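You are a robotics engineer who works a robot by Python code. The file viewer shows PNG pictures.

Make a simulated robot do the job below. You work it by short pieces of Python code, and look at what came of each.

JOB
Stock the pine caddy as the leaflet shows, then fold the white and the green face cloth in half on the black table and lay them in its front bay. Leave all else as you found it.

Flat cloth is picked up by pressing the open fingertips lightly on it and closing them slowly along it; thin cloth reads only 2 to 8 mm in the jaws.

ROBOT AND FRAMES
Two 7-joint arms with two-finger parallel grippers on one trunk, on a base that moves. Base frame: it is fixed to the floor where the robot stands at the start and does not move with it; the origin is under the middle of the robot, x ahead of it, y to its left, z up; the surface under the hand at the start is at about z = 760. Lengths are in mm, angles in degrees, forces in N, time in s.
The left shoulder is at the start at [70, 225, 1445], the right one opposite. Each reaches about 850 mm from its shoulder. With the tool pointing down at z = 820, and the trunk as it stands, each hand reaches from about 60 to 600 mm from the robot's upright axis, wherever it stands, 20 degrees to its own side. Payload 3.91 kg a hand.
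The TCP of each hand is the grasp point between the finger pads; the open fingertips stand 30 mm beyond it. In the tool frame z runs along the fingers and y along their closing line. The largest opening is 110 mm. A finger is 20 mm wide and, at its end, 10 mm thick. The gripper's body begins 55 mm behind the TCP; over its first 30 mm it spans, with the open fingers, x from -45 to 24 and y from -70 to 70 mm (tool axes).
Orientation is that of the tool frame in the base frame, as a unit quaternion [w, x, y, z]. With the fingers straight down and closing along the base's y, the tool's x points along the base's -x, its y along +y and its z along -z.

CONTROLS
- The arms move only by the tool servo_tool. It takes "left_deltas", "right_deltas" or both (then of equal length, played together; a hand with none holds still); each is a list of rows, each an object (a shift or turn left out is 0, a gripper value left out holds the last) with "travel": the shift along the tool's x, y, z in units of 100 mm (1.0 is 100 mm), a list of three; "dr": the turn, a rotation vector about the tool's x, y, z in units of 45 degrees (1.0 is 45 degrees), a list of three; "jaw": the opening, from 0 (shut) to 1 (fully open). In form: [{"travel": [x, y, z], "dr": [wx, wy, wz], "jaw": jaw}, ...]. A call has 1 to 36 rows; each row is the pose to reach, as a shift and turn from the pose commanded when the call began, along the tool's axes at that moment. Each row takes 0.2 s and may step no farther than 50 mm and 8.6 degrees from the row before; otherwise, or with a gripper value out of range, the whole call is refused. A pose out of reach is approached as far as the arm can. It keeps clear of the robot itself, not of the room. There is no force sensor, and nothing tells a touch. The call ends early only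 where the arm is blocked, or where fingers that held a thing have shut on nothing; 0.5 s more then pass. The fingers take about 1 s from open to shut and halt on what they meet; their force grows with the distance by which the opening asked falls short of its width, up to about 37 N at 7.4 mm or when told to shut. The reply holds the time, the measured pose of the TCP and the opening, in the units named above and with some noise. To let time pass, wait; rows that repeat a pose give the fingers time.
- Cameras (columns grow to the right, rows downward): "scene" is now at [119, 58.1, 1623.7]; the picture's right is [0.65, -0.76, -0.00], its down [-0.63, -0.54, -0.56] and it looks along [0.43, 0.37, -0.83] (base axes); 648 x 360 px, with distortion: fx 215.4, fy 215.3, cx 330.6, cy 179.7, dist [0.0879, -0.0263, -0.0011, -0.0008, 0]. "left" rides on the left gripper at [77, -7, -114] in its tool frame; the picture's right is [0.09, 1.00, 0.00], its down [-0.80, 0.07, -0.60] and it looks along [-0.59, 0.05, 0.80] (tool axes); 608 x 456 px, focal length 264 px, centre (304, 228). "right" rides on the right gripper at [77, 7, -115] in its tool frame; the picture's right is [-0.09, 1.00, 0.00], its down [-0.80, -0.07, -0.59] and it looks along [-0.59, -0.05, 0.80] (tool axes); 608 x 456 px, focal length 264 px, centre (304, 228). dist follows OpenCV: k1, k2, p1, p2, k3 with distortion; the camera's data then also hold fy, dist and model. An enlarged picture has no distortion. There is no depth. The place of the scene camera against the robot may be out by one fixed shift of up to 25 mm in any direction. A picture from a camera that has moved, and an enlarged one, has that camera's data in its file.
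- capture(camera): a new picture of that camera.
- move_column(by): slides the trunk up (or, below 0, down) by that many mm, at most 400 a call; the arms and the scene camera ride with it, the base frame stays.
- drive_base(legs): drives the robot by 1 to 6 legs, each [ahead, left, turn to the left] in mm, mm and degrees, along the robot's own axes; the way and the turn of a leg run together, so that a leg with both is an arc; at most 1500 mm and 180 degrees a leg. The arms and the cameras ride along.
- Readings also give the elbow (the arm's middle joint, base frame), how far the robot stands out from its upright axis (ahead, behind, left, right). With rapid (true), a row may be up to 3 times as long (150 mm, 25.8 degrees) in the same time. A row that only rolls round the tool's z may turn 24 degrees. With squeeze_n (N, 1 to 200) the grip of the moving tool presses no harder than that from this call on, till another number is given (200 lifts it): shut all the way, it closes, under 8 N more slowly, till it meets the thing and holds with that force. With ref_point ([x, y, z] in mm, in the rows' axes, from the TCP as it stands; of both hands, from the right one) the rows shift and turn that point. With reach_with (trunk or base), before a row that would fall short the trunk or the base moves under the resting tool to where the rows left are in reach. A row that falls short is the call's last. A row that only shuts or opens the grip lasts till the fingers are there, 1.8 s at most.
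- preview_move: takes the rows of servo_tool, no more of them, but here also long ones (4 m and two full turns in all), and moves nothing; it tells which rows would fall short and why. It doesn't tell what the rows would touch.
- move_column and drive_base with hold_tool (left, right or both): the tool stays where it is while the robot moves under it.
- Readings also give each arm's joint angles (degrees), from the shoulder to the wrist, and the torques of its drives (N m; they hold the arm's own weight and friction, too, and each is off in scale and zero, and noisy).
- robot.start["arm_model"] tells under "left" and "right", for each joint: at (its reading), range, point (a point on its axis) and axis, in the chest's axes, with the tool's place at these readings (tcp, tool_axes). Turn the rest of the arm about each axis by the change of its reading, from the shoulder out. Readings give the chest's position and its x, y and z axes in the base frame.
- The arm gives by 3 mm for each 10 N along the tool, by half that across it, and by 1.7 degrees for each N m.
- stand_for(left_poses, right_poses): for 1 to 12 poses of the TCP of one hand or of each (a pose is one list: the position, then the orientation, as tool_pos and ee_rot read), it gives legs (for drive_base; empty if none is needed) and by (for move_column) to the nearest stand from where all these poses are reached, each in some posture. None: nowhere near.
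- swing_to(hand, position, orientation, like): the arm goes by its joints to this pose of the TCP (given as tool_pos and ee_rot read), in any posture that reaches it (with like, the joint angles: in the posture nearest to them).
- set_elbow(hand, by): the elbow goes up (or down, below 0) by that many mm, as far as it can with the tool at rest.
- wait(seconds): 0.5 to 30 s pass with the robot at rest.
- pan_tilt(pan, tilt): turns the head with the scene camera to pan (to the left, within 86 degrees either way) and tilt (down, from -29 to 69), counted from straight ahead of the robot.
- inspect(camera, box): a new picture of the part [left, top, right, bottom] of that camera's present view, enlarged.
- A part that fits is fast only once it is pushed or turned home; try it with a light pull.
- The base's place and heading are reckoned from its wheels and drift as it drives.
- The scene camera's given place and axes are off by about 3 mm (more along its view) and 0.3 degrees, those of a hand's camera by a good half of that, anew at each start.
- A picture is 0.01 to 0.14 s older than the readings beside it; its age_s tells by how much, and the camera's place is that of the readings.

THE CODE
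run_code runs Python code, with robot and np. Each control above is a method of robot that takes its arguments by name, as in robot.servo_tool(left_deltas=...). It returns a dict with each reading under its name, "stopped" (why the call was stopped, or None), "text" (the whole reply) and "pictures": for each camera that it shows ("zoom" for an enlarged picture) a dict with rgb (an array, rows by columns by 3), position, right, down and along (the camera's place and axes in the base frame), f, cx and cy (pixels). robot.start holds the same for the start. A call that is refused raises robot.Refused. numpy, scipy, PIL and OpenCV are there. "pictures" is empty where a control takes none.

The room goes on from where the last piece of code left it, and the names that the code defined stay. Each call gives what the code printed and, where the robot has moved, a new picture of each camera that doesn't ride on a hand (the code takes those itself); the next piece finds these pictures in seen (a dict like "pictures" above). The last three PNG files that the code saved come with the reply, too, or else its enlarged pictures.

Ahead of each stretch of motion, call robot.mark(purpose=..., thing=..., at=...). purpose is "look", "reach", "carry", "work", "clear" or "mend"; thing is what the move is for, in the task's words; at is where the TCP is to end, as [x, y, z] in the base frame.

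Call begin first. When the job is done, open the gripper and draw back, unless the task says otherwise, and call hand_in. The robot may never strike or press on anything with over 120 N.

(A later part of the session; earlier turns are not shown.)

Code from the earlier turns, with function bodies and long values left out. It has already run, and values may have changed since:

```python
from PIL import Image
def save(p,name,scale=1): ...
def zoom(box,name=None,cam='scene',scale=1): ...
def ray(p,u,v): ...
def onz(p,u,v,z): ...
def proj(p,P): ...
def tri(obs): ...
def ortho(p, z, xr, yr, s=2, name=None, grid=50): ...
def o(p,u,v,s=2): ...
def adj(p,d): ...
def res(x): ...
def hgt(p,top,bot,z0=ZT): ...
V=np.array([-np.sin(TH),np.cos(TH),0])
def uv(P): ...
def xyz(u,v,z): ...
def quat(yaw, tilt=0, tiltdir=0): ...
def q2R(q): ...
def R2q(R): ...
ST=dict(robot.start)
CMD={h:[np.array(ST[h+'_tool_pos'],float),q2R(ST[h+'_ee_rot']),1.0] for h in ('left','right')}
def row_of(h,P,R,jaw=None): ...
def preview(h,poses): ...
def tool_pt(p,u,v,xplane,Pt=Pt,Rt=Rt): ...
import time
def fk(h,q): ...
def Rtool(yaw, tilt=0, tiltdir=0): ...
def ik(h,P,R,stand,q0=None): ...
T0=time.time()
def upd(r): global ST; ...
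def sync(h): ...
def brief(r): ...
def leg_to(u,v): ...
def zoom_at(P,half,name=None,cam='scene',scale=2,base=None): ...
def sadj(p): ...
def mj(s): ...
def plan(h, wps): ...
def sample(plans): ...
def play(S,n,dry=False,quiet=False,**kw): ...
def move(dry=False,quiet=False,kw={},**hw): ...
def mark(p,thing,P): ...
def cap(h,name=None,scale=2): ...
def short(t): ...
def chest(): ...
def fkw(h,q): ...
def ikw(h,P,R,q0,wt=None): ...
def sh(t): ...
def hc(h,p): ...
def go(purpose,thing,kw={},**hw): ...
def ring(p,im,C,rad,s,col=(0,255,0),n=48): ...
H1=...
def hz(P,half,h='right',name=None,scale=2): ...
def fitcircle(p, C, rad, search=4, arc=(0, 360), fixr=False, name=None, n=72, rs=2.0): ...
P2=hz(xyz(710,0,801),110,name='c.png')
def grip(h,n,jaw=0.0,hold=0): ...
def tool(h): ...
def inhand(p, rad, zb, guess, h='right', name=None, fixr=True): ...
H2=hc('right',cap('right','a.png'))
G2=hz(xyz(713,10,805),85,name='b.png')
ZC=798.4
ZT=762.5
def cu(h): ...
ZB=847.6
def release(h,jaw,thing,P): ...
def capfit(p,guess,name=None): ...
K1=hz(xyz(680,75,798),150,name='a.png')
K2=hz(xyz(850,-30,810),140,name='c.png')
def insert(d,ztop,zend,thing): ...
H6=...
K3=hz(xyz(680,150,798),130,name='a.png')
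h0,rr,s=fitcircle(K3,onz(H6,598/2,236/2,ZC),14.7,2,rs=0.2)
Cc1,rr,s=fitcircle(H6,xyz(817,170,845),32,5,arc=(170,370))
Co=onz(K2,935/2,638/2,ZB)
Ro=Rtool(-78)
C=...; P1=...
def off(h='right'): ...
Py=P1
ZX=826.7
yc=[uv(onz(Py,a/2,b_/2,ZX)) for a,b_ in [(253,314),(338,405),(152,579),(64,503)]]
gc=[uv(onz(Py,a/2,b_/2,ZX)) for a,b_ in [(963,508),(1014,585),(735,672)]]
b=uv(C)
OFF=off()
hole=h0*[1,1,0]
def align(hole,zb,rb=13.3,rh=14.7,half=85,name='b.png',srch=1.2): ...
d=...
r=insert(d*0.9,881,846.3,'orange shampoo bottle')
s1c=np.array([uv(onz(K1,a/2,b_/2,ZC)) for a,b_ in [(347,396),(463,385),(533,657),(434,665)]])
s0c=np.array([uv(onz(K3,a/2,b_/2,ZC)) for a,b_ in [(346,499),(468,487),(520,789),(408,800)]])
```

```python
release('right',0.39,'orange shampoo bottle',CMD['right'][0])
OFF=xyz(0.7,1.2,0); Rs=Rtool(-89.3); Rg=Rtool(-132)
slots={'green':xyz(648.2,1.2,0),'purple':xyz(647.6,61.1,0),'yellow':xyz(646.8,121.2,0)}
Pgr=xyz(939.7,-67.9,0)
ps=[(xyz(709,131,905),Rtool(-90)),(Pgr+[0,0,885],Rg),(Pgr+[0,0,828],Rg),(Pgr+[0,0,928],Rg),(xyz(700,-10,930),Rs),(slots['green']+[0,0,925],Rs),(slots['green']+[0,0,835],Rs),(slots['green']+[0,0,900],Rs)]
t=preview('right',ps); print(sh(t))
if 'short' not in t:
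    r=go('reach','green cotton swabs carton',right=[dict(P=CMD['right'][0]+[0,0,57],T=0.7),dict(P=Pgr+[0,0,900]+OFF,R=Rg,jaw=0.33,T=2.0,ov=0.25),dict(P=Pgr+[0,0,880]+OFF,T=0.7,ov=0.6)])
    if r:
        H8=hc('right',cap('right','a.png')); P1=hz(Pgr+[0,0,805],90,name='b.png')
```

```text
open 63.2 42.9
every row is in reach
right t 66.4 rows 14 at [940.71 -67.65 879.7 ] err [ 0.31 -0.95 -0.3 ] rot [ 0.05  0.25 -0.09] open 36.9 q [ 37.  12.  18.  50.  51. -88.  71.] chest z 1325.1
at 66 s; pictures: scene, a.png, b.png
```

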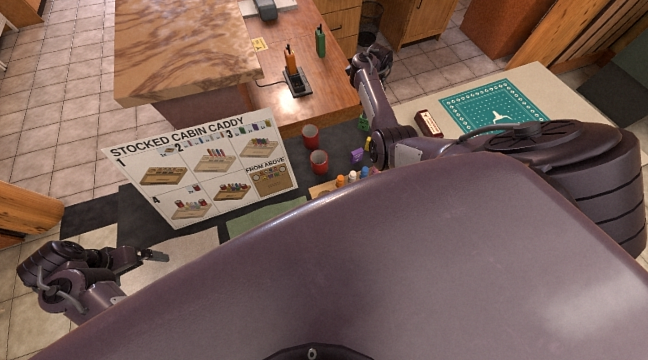

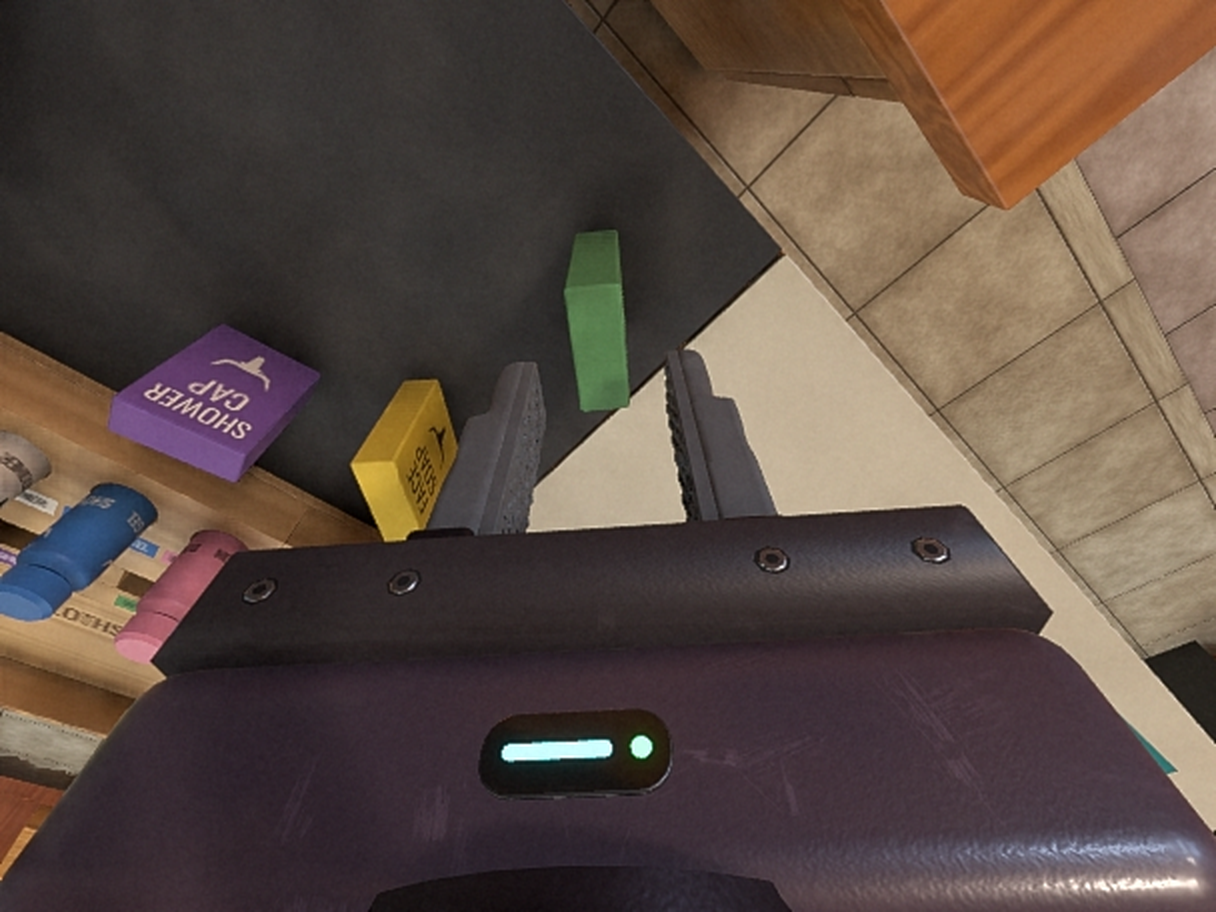

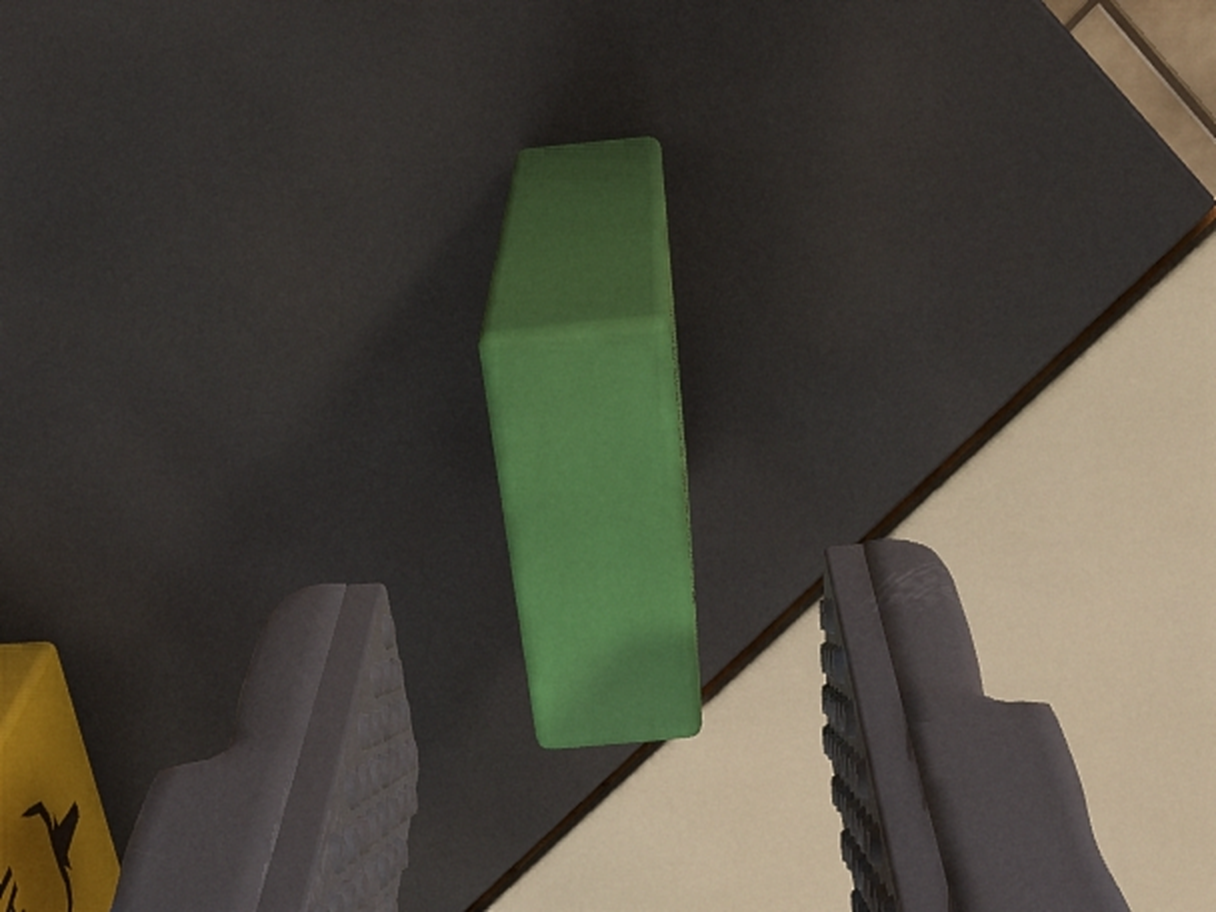

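```python
def boxtop(p,cs,z=ZX):
    P=np.array([uv(onz(p,a/2,b_/2,z)) for a,b_ in cs]); d=(P[0]-P[3]+P[1]-P[2])/2; e=(P[1]-P[0]+P[2]-P[3])/2
    print('centre',P.mean(0),'axis',np.degrees(np.arctan2(d[1],d[0])).round(1),'size',np.linalg.norm(d).round(1),np.linalg.norm(e).round(1)); return P.mean(0),np.degrees(np.arctan2(d[1],d[0]))
c,az=boxtop(P1,[(479,340),(674,321),(703,737),(537,750)])
print('bottom edge',uv(onz(P1,590/2,143/2,ZT)))
OFF=off()
r=go('reach','green cotton swabs carton',right=[dict(P=xyz(c[0],c[1],829)+OFF,R=Rtool(az-180),T=0.9)])
grip('right',6)
Gg=hz(np.array(ST['right_tool_pos'])+[0,0,-25],110,name='a.png'); GgT=tool('right')
OFF2=xyz(0.9,1.2,0)
if ST['right_opening']>12 and ST['right_opening']<20:
    r=go('carry','green cotton swabs carton',right=[dict(P=xyz(c[0],c[1],934)+OFF,T=1.0),dict(P=slots['green']+[0,0,932]+OFF2,R=Rs,T=2.1,ov=0.55),dict(P=slots['green']+[0,0,876]+OFF2,T=0.8,ov=0.3)])
    if r: Q=hz(slots['green']+[0,0,805],110,name='b.png')
```

```text
centre [938.48 -68.22 826.7 ] axis 47.8 size 45.1 18.1
bottom edge [954.36 -50.86 762.5 ]
right t 67.8 rows 5 at [938.5  -68.26 828.6 ] err [ 0.33 -0.99 -0.4 ] rot [0.05 0.25 0.13] open 36.9 q [ 39.   9.  26.  41.  44. -76.  73.] chest z 1325.1
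grip right t 69.8 17.7 [938.31 -67.88 829.  ] None
right t 73.3 rows 16 at [647.85   1.48 876.5 ] err [-1.25 -0.92  0.5 ] rot [ 0.35  0.11 -0.15] open 17.7 q [-26.   3.   9. 121.  54. -99.  39.] chest z 1324.9
at 73 s; pictures: scene, a.png, b.png
```

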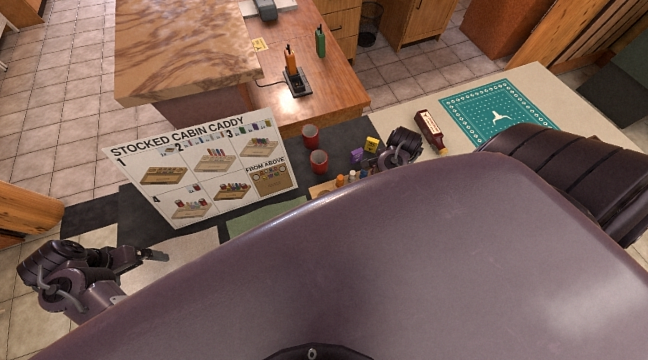

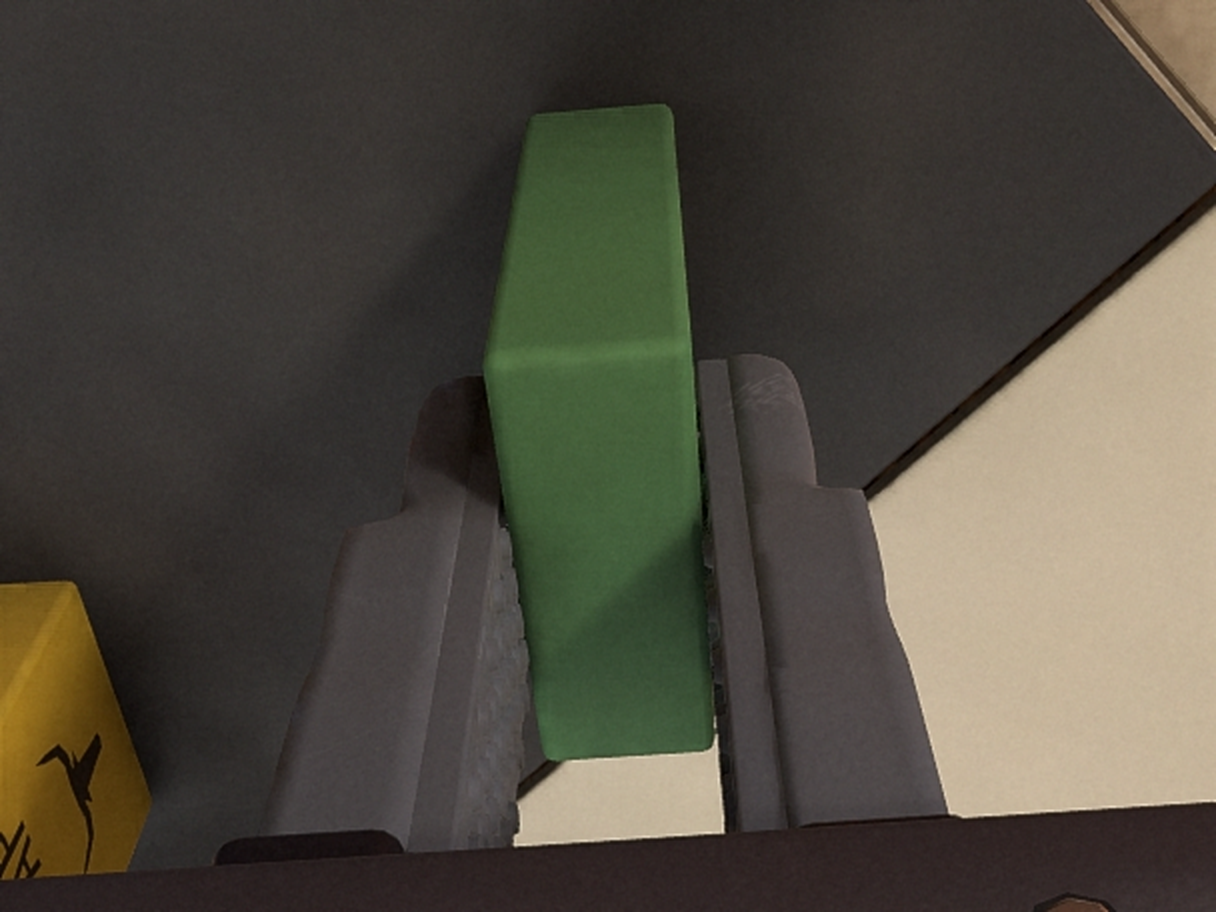

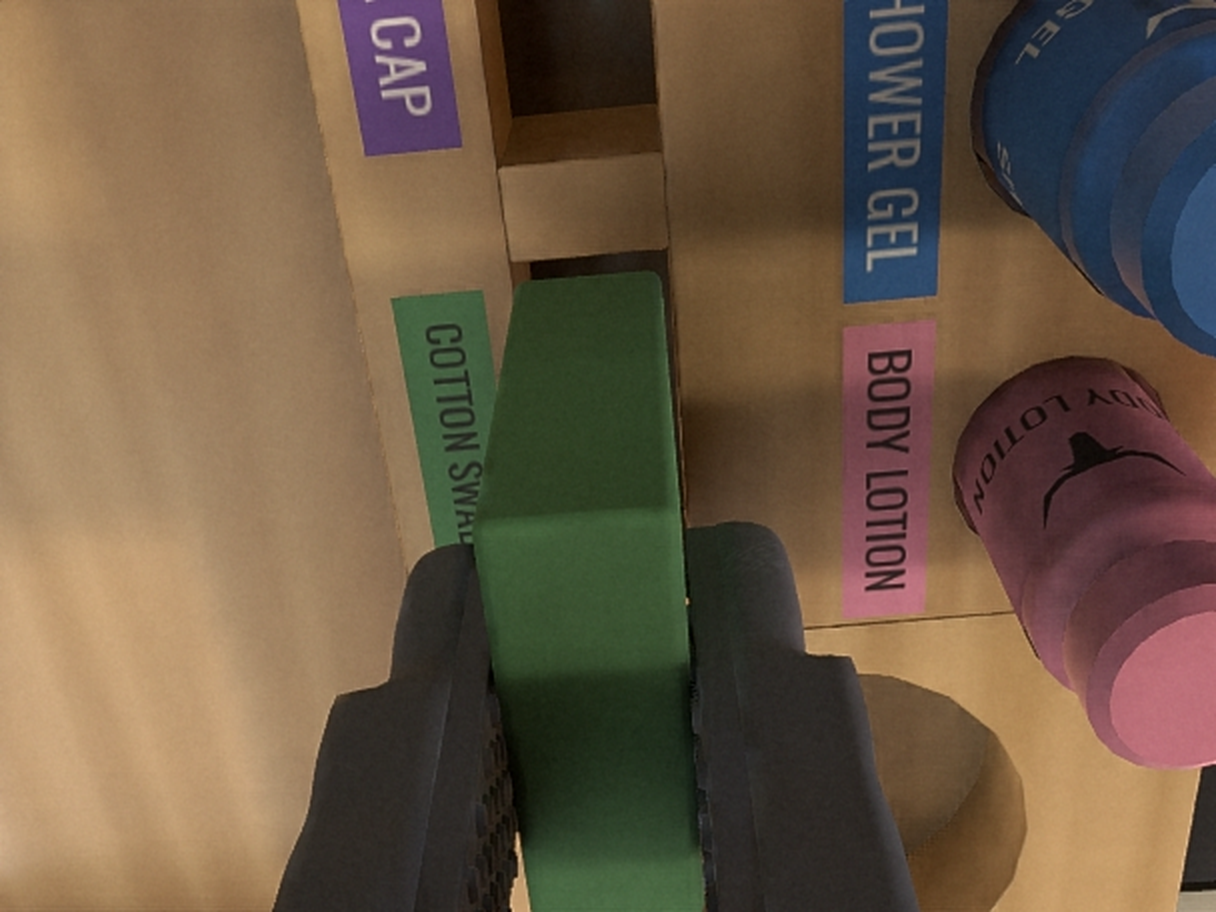

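```python
def boxalign(Q,sc,bc,zb=66.5):
    zb_=ST['right_tool_pos'][2]-zb
    s=np.array([uv(onz(Q,a/2,b_/2,ZC)) for a,b_ in sc]); b=np.array([uv(onz(Q,a/2,b_/2,zb_)) for a,b_ in bc])
    du=s[:,0].mean()-b[:,0].mean(); dv=s[:,1].mean()-1.4-b[:,1].mean()
    print('slot',s,'box',b,'shift',du,dv); return xyz(du,dv,0)
d=boxalign(Q,[(511,263),(668,249)],[(516,282),(661,270)])
if np.linalg.norm(d)<2.5:
    r=insert(d,872,837,'green cotton swabs carton')
    G3=hz(np.array(ST['right_tool_pos'])+[0,0,-25],110,name='b.png')
```

```text
slot [[637.81  25.13 798.4 ]
 [657.77  25.28 798.4 ]] box [[639.23  26.05 810.  ]
 [656.67  26.08 810.  ]] shift -0.15543534231983358 -2.258452085869777
right t 75.0 rows 7 at [647.83  -0.74 837.3 ] err [-1.11 -0.88  0.3 ] rot [ 0.32 -0.05 -0.25] open 17.7 q [-23.  -5.  14. 114.  53. -92.  32.] chest z 1324.9
at 75 s; pictures: scene, b.png
```

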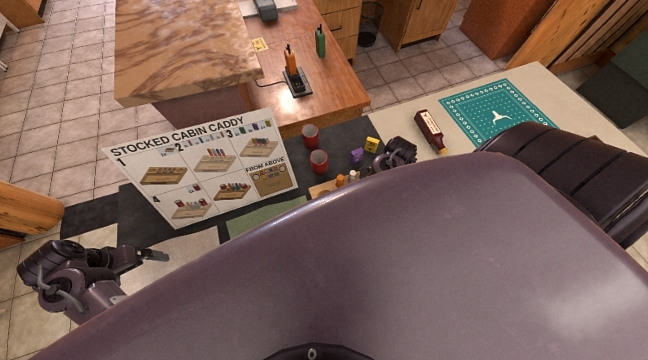

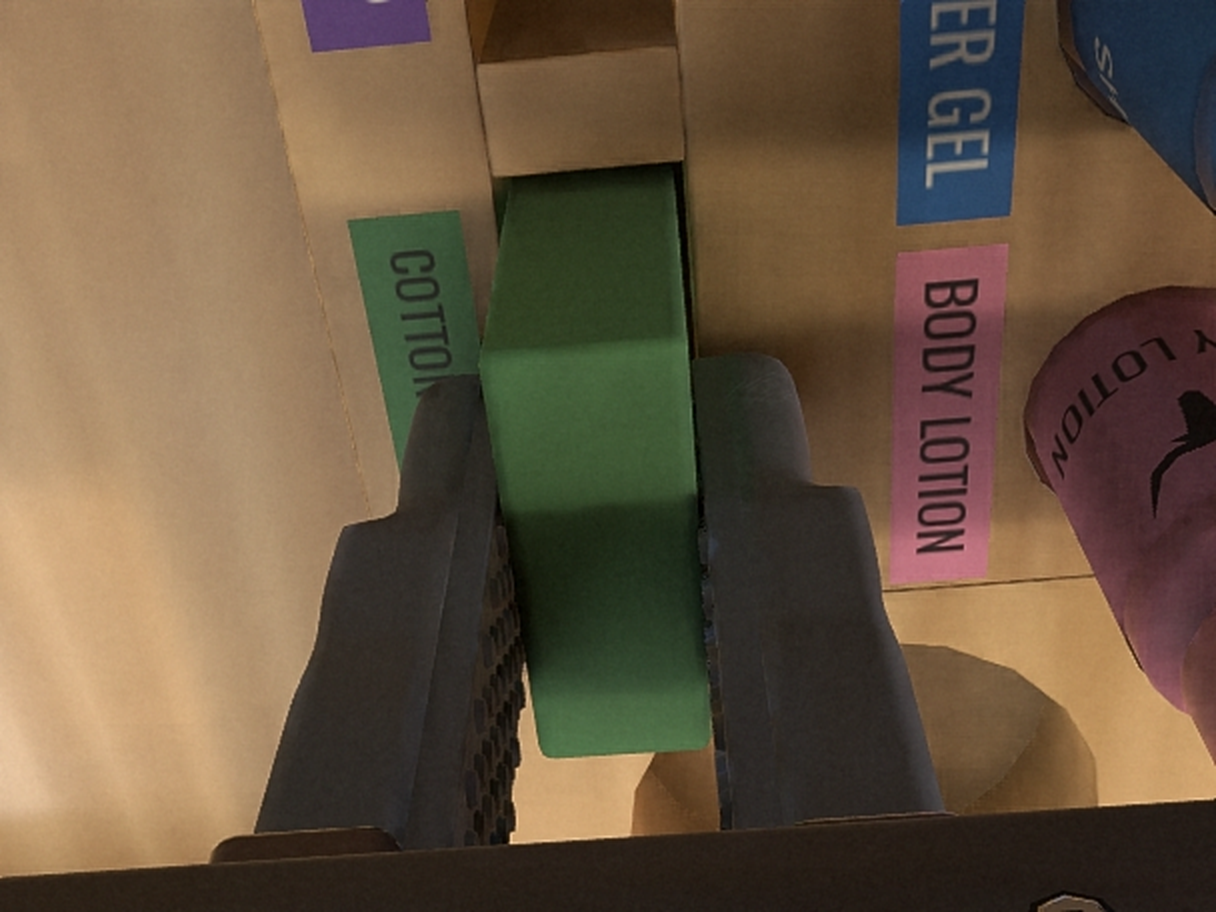

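```python
release('right',0.33,'green cotton swabs carton',CMD['right'][0])
G4=hz(np.array(ST['right_tool_pos'])+[0,0,-25],110,name='a.png')
Ppu=xyz(802.1,24.8,0); OFF=xyz(0.8,1.1,0)
r=go('reach','purple shower cap carton',right=[dict(P=CMD['right'][0]+[0,0,66],T=0.8),dict(P=Ppu+[0,0,903]+OFF,R=Rtool(-82.4),T=1.2,ov=0.2),dict(P=Ppu+[0,0,880]+OFF,T=0.6,ov=0.4)])
if r: P1=hz(Ppu+[0,0,805],90,name='b.png')
```

```text
open 75.8 36.7
right t 78.3 rows 10 at [802.46  25.14 880.6 ] err [-0.44 -0.76  0.6 ] rot [-0.06  0.25  0.07] open 36.7 q [   2.   10.    4.   96.   46. -103.   43.] chest z 1325.1
at 78 s; pictures: scene, a.png, b.png
```

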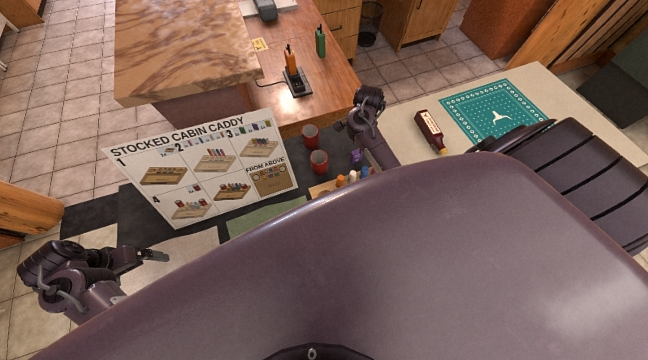

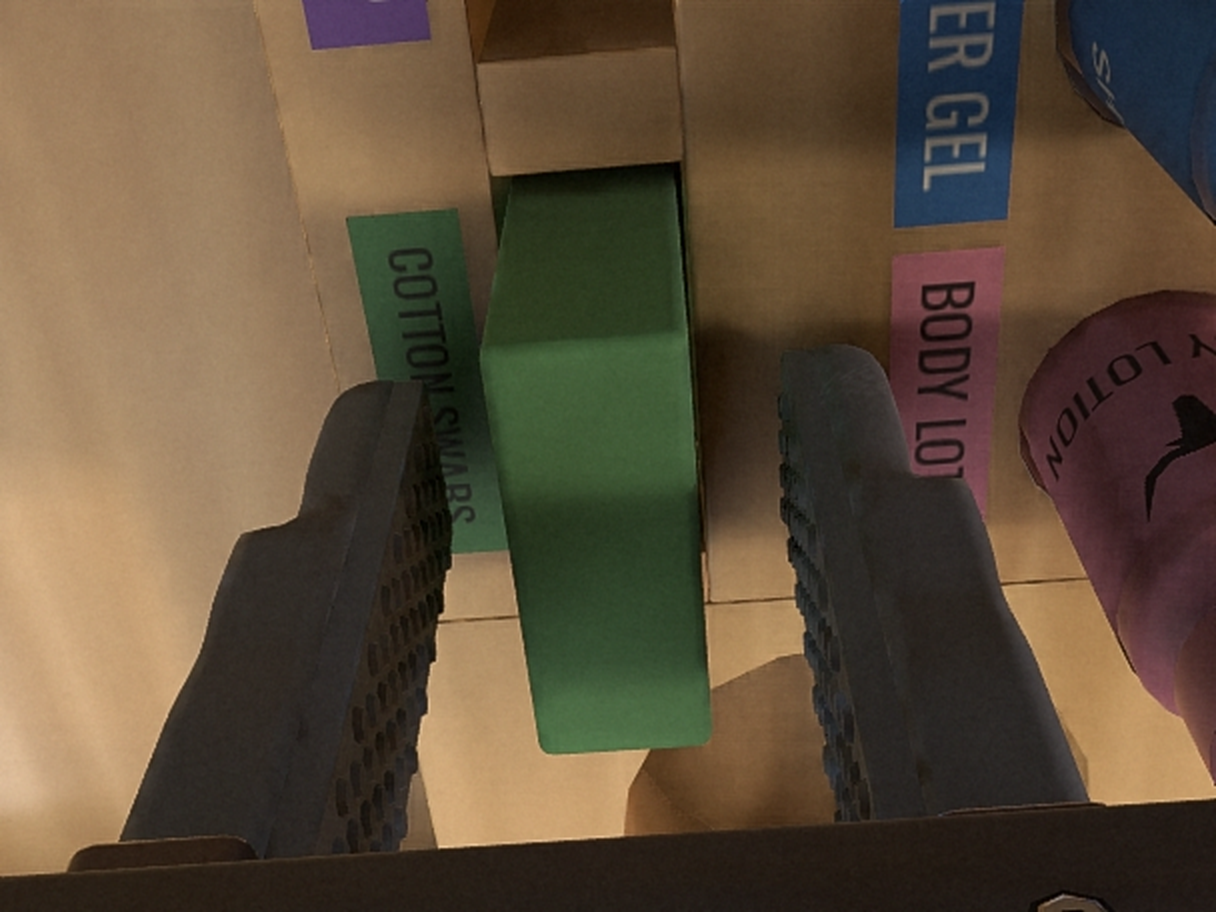

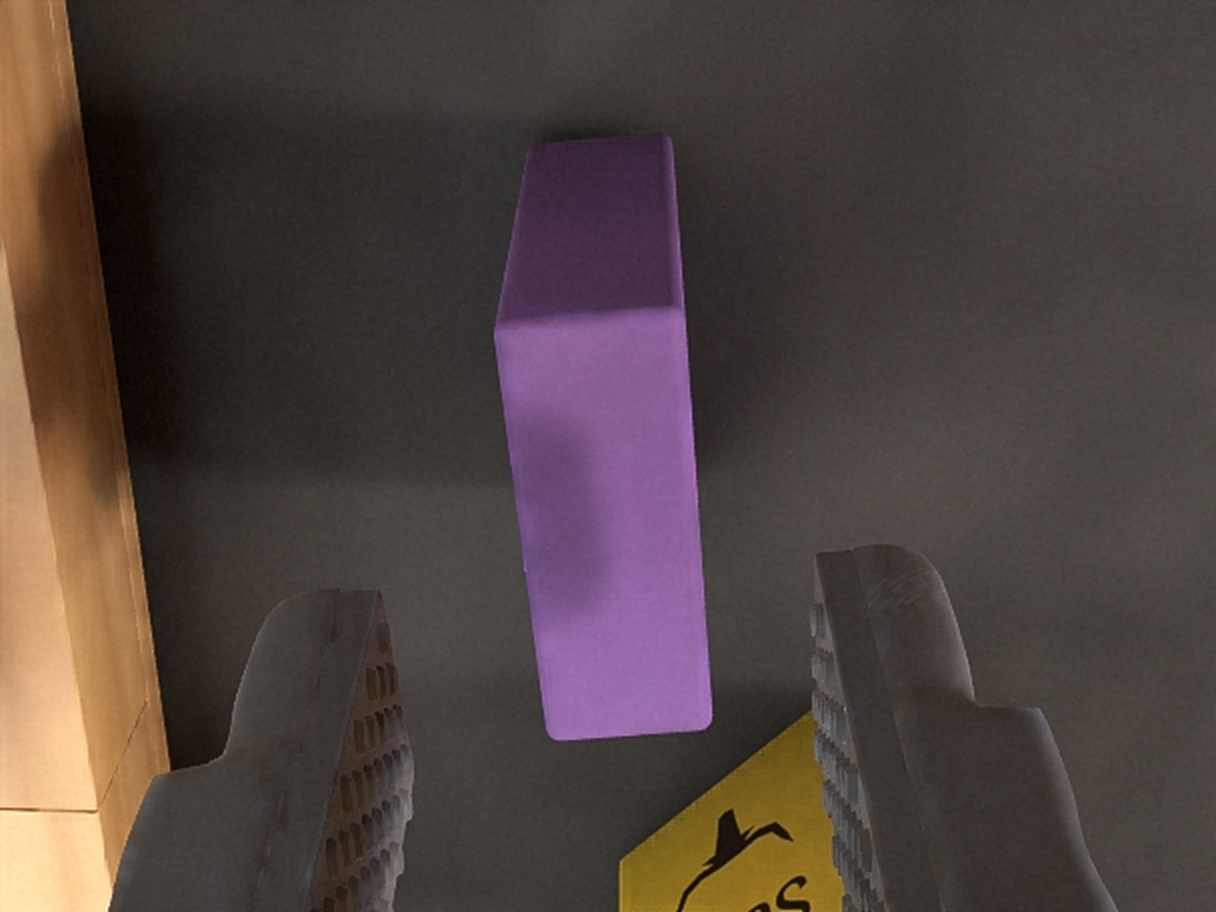

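```python
c,az=boxtop(P1,[(494,323),(683,306),(714,729),(548,742)])
OFF=off()
r=go('reach','purple shower cap carton',right=[dict(P=xyz(c[0],c[1],829)+OFF,R=Rtool(az-180),T=0.9)])
grip('right',6)
OFF2=xyz(1.0,-0.3,0)
if 12<ST['right_opening']<20:
    r=go('carry','purple shower cap carton',right=[dict(P=xyz(c[0],c[1],934)+OFF,T=1.0),dict(P=slots['purple']+[0,0,934]+OFF2,R=Rs,T=1.4,ov=0.3),dict(P=slots['purple']+[0,0,876]+OFF2,T=0.8,ov=0.3)])
    if r: Q=hz(slots['purple']+[0,0,805],110,name='b.png')
```

```text
centre [802.65  24.83 826.7 ] axis 97.7 size 45.6 17.8
right t 79.6 rows 5 at [802.77  24.51 829.1 ] err [-0.31 -1.08  0.1 ] rot [-0.06  0.25 -0.07] open 36.7 q [  3.   3.   9.  88.  45. -93.  39.] chest z 1325.1
grip right t 81.5 17.4 [802.21  24.7  829.7 ] None
right t 84.5 rows 13 at [648.09  59.82 876.4 ] err [-0.51 -0.98  0.4 ] rot [0.   0.   0.26] open 17.4 q [-27.  11.  -5. 123.  57. -98.  52.] chest z 1324.4
at 85 s; pictures: scene, b.png
```

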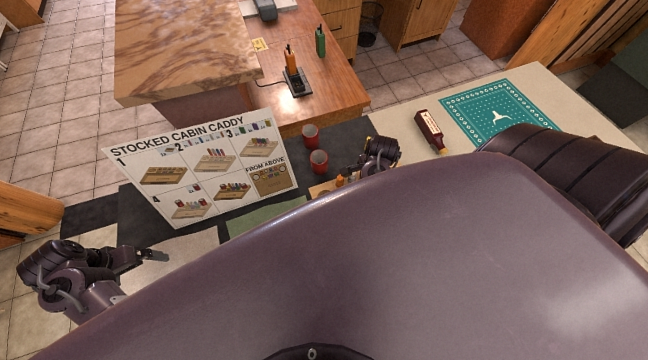

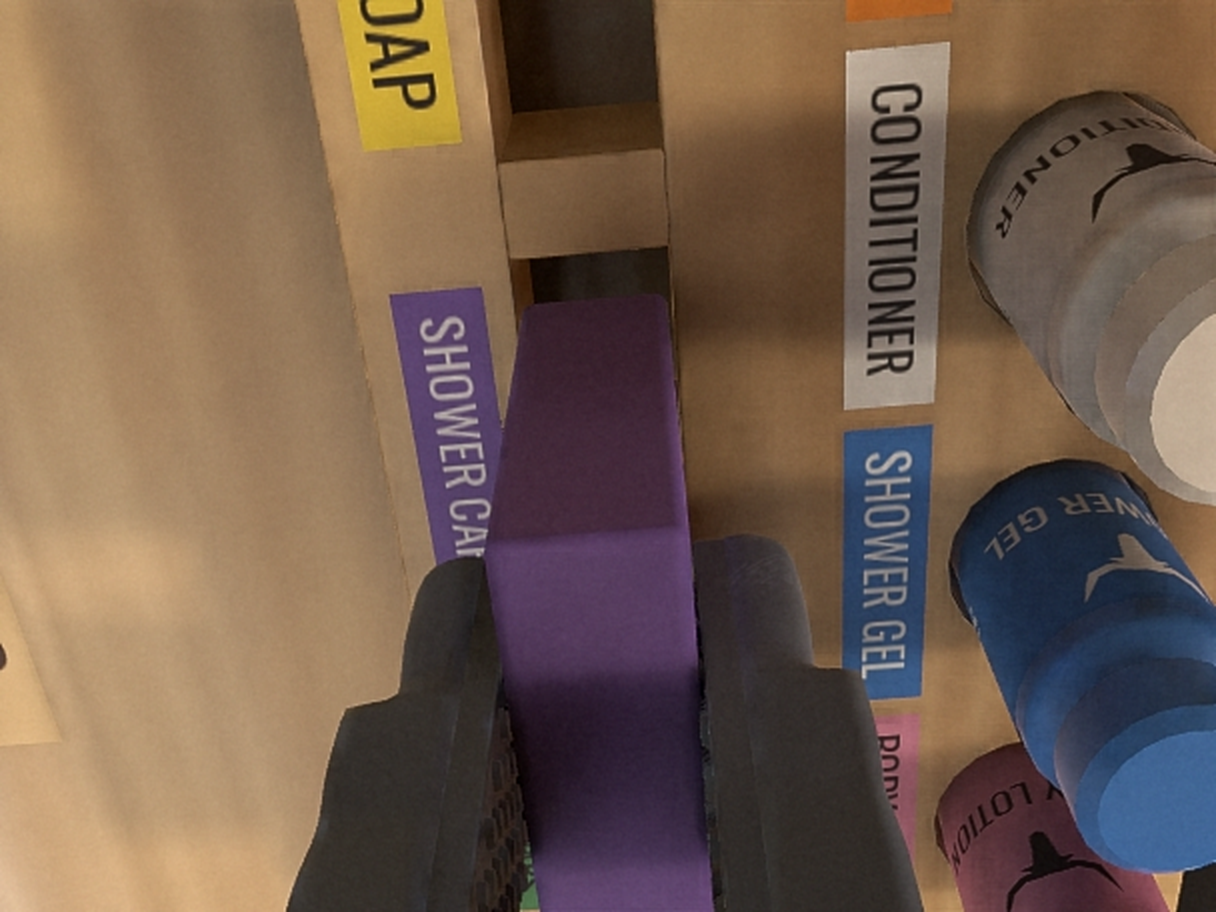

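```python
d=boxalign(Q,[(510,260),(668,246)],[(523,306),(667,293)],67)
if np.linalg.norm(d)<2.5:
    r=insert(d,872,837.2,'purple shower cap carton')
    G3=hz(np.array(ST['right_tool_pos'])+[0,0,-25],110,name='b.png')
```

```text
slot [[637.05  85.11 798.4 ]
 [656.99  85.37 798.4 ]] box [[639.03  82.61 809.4 ]
 [656.47  82.89 809.4 ]] shift -0.7312186160852434 1.0870321964429195
right t 86.7 rows 7 at [647.34  61.03 837.9 ] err [-0.53 -0.86  0.7 ] rot [0.   0.   0.26] open 17.4 q [-26.   1.  -1. 116.  56. -91.  44.] chest z 1324.4
at 87 s; pictures: scene, b.png
```

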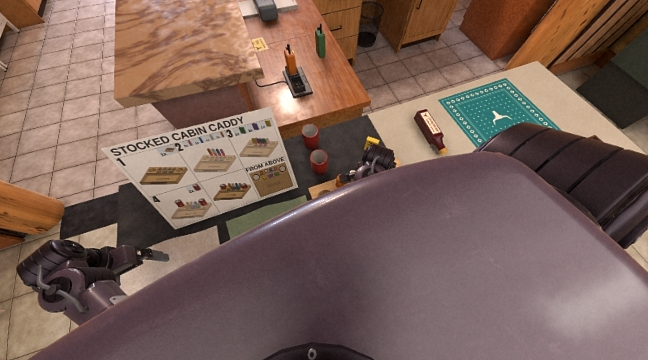

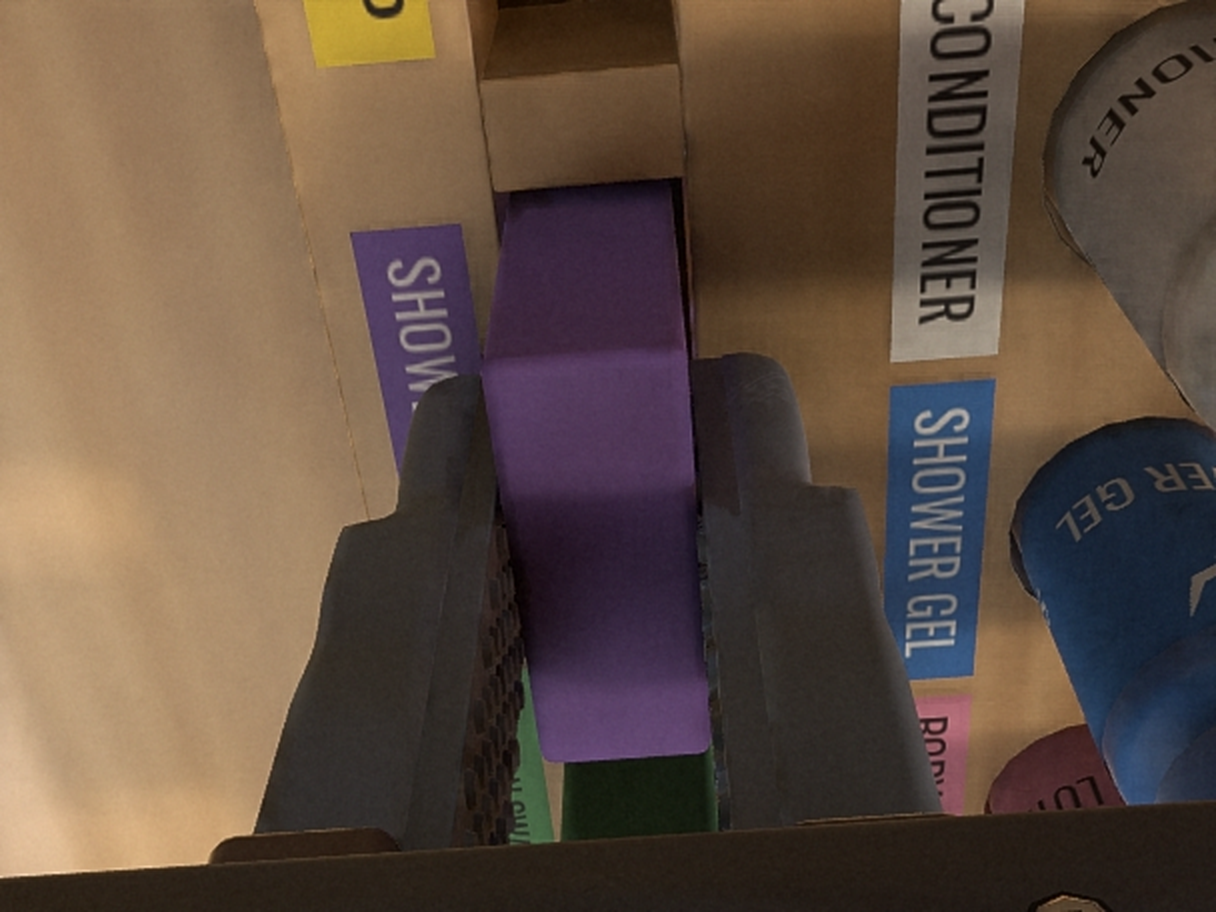

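```python
release('right',0.33,'purple shower cap carton',CMD['right'][0])
Pye=xyz(828.9,-50.6,0); OFF=xyz(0.3,1.0,0)
r=go('reach','yellow face soap carton',right=[dict(P=CMD['right'][0]+[0,0,66],T=0.8),dict(P=Pye+[0,0,903]+OFF,R=Rtool(-133.4),T=1.8,ov=0.2),dict(P=Pye+[0,0,880]+OFF,T=0.6,ov=0.5)])
if r: P1=hz(Pye+[0,0,805],90,name='b.png')
```

```text
open 87.5 36.4
right t 91.1 rows 13 at [829.07 -50.81 879.8 ] err [-0.13 -1.21 -0.2 ] rot [ 0.17 -0.19  0.07] open 36.4 q [  10.   13.   11.   84.   59. -103.   72.] chest z 1324.4
at 91 s; pictures: scene, b.png
```

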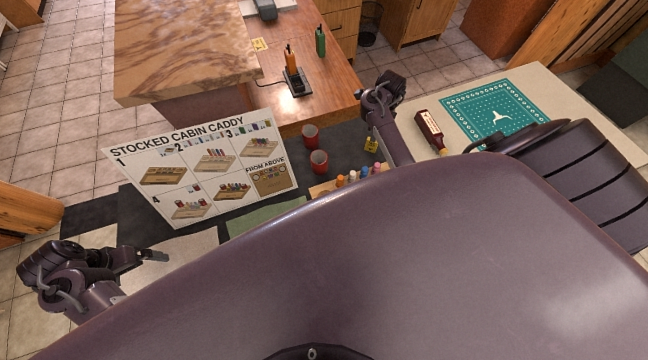

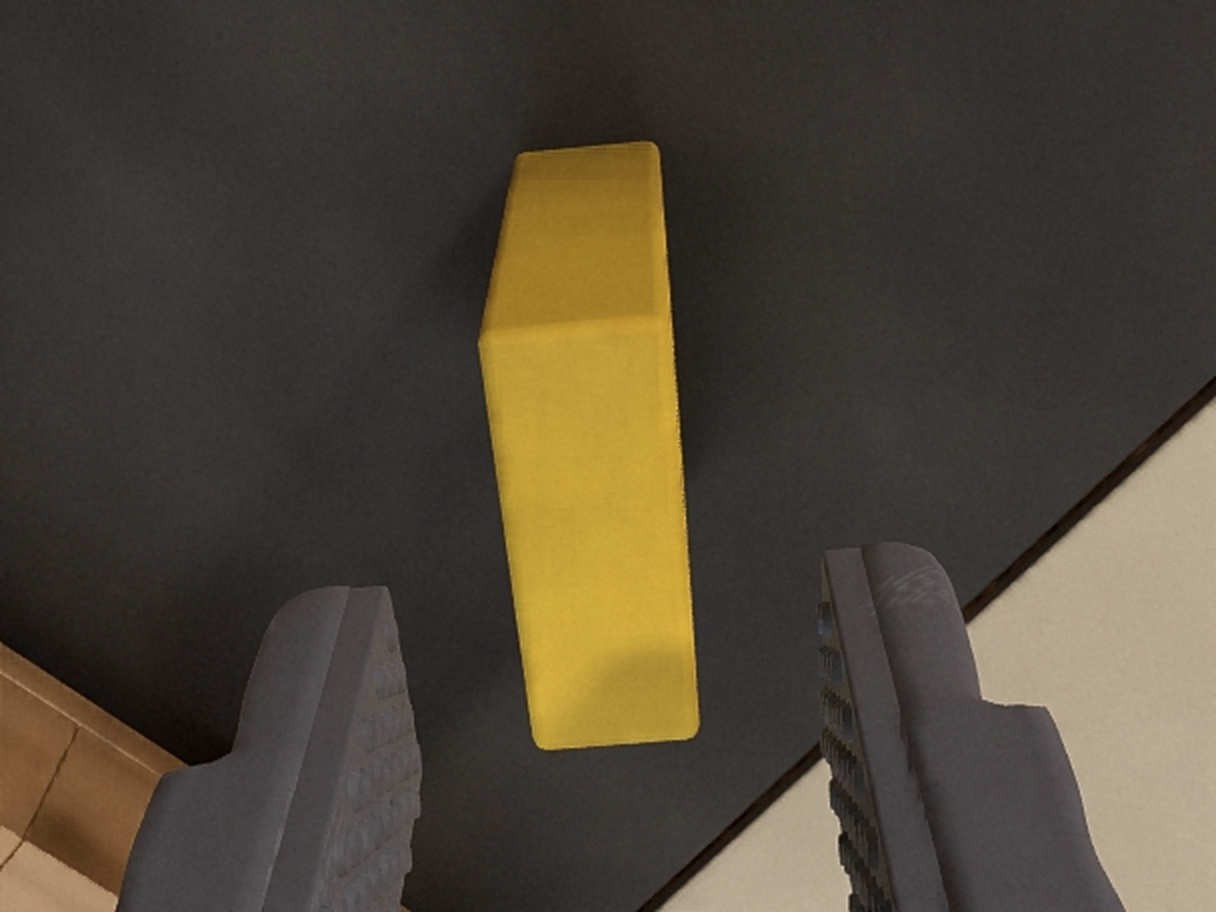

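```python
c,az=boxtop(P1,[(478,337),(669,316),(701,739),(534,752)])
OFF=off()
r=go('reach','yellow face soap carton',right=[dict(P=xyz(c[0],c[1],829)+OFF,R=Rtool(az-180),T=0.9)])
grip('right',7)
OFF2=xyz(0.6,0.0,0)
if 12<ST['right_opening']<20:
    r=go('carry','yellow face soap carton',right=[dict(P=xyz(c[0],c[1],935)+OFF,T=1.0),dict(P=slots['yellow']+[0,0,935]+OFF2,R=Rs,T=1.9,ov=0.4),dict(P=slots['yellow']+[0,0,876]+OFF2,T=0.8,ov=0.3)])
    if r: Q=hz(slots['yellow']+[0,0,805],110,name='b.png')
```

```text
centre [827.35 -50.74 826.7 ] axis 46.5 size 45.4 18.0
right t 92.5 rows 5 at [827.37 -50.55 829.2 ] err [-0.11 -1.02  0.2 ] rot [ 0.28 -0.17  0.14] open 36.4 q [ 13.   5.  20.  77.  56. -90.  67.] chest z 1324.4
grip right t 94.8 17.7 [827.18 -50.48 829.6 ] None
right t 98.2 rows 15 at [646.83 120.26 876.3 ] err [-0.57 -0.94  0.3 ] rot [0.12 0.23 0.01] open 17.7 q [-25.  14. -16. 123.  48. -98.  72.] chest z 1324.8
at 98 s; pictures: scene, b.png
```

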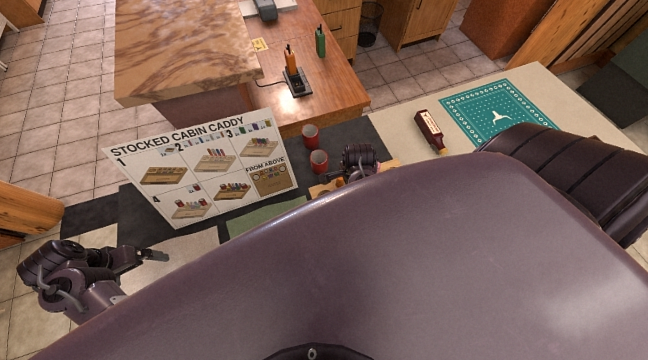

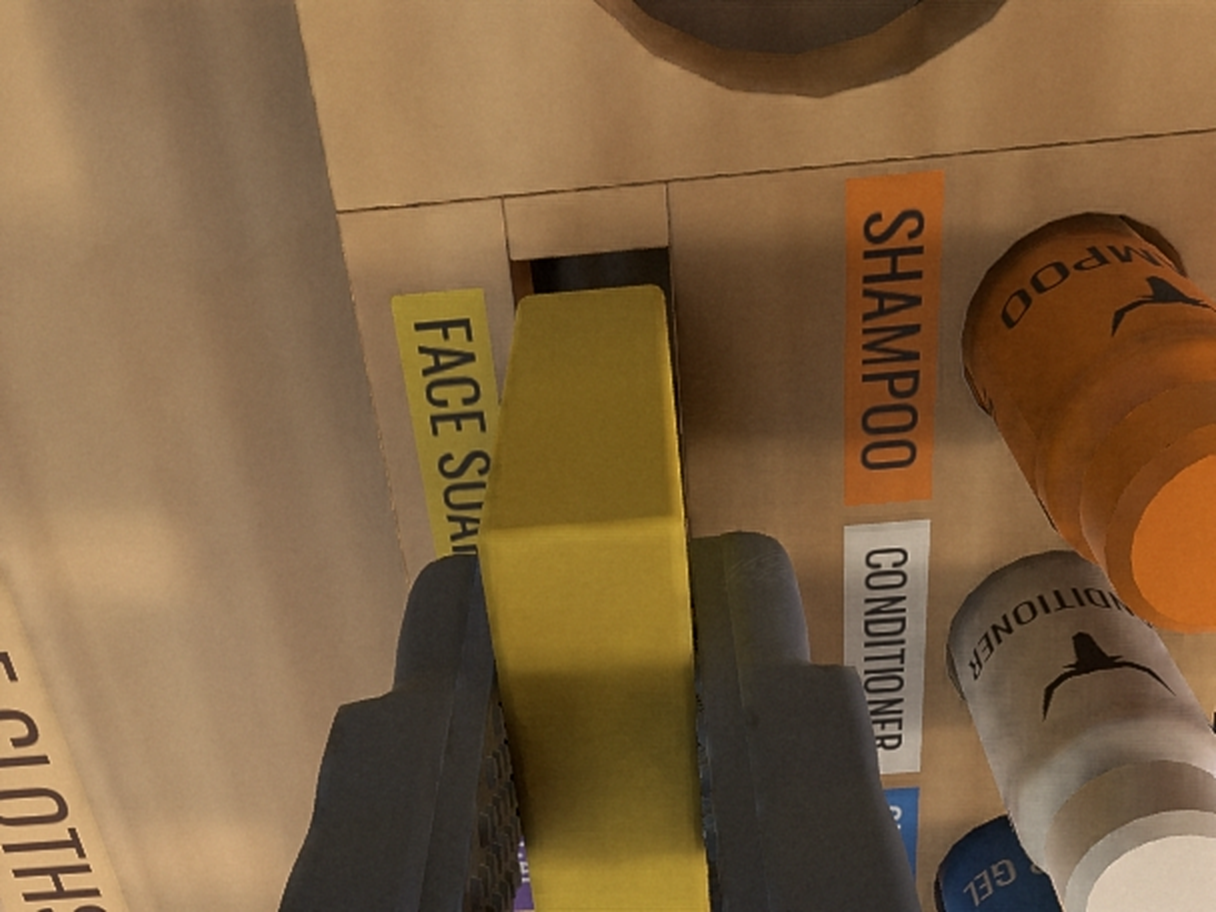

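```python
d=boxalign(Q,[(510,261),(669,247)],[(518,297),(664,284)],67)
if np.linalg.norm(d)<2.5:
    r=insert(d,872,837.2,'yellow face soap carton')
    G3=hz(np.array(ST['right_tool_pos'])+[0,0,-25],110,name='b.png')
print((time.time()-T0)/60)
```

```text
slot [[636.3  145.15 798.4 ]
 [656.38 145.31 798.4 ]] box [[637.8  143.83 809.3 ]
 [655.44 144.02 809.3 ]] shift -0.2795054198560365 -0.09272622229036642
right t 99.9 rows 7 at [646.43 120.61 838.4 ] err [-0.69 -0.49  1.2 ] rot [ 0.12  0.23 -0.15] open 17.7 q [-26.   6. -12. 117.  48. -90.  66.] chest z 1324.9
17.667442254225413
at 100 s; pictures: scene, b.png
```

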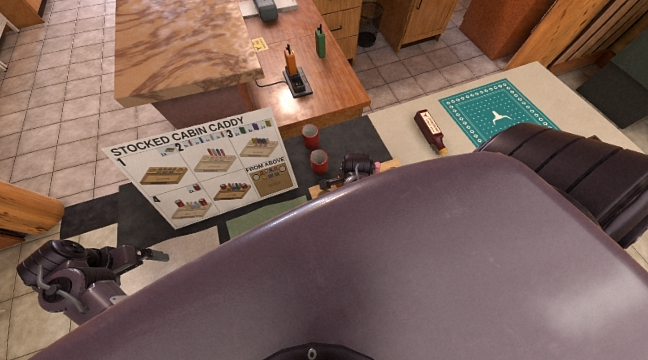

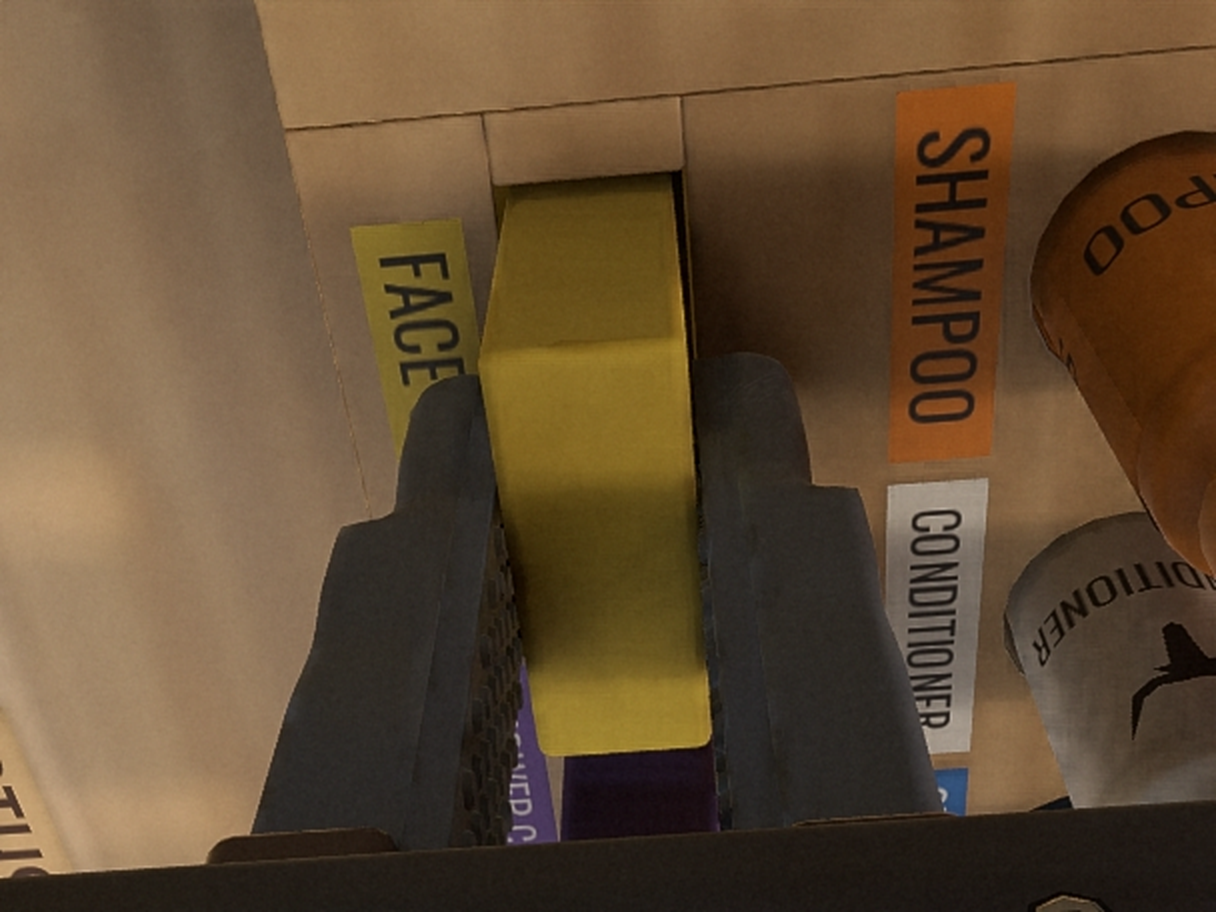

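```python
release('right',0.33,'yellow face soap carton',CMD['right'][0])
OFF=xyz(0.5,0.9,0); Pc=Cc1*[1,1,0]
r=go('reach','red cup',right=[dict(P=CMD['right'][0]+[0,0,66],T=0.8),dict(P=Pc+[0,0,903]+OFF,R=Rtool(-90),jaw=0.8,T=1.5,ov=0.2),dict(P=Pc+[0,0,893]+OFF,T=0.5,ov=0.5)])
if r:
    P1=hz(Pc+[0,0,815],130)
    for z in (842,845,848):
        C,rr,s=fitcircle(P1,Pc+[0,0,z],32,3,rs=0.6,arc=(0,180)); C_,rr_,s=fitcircle(H6,Pc+[0,0,z],31.5,4,rs=0.8,arc=(170,370)); print(z,uv(C),rr,uv(C_),rr_)
    C,rr,s=fitcircle(P1,Pc+[0,0,845],32,3,rs=0.6,name='b.png'); print(uv(C),rr)
    az=90; Cb,rb,s=fitcircle(P1,Pc+[0,0,ZT+1],31.5,3,rs=1,arc=(30,150)); print('foot',uv(Cb),rb)
```

```text
open 100.7 36.9
right t 103.4 rows 11 at [816.36 169.69 893.8 ] err [-0.41 -0.93  0.8 ] rot [ 0.23 -0.12  0.13] open 86.8 q [   8.    7.  -16.   95.   40. -104.   75.] chest z 1324.8
842 [816.58 169.4  842.  ] 32.5 [817.92 170.85 842.  ] 32.0
845 [816.75 170.82 845.  ] 31.900000000000002 [816.21 169.85 845.  ] 31.400000000000002
848 [816.83 172.28 848.  ] 31.299999999999997 [814.53 168.94 848.  ] 30.8
[816.69 170.95 845.  ] 31.900000000000002
foot [816.56 170.57 763.5 ] 32.0
at 103 s; pictures: scene, b.png
```

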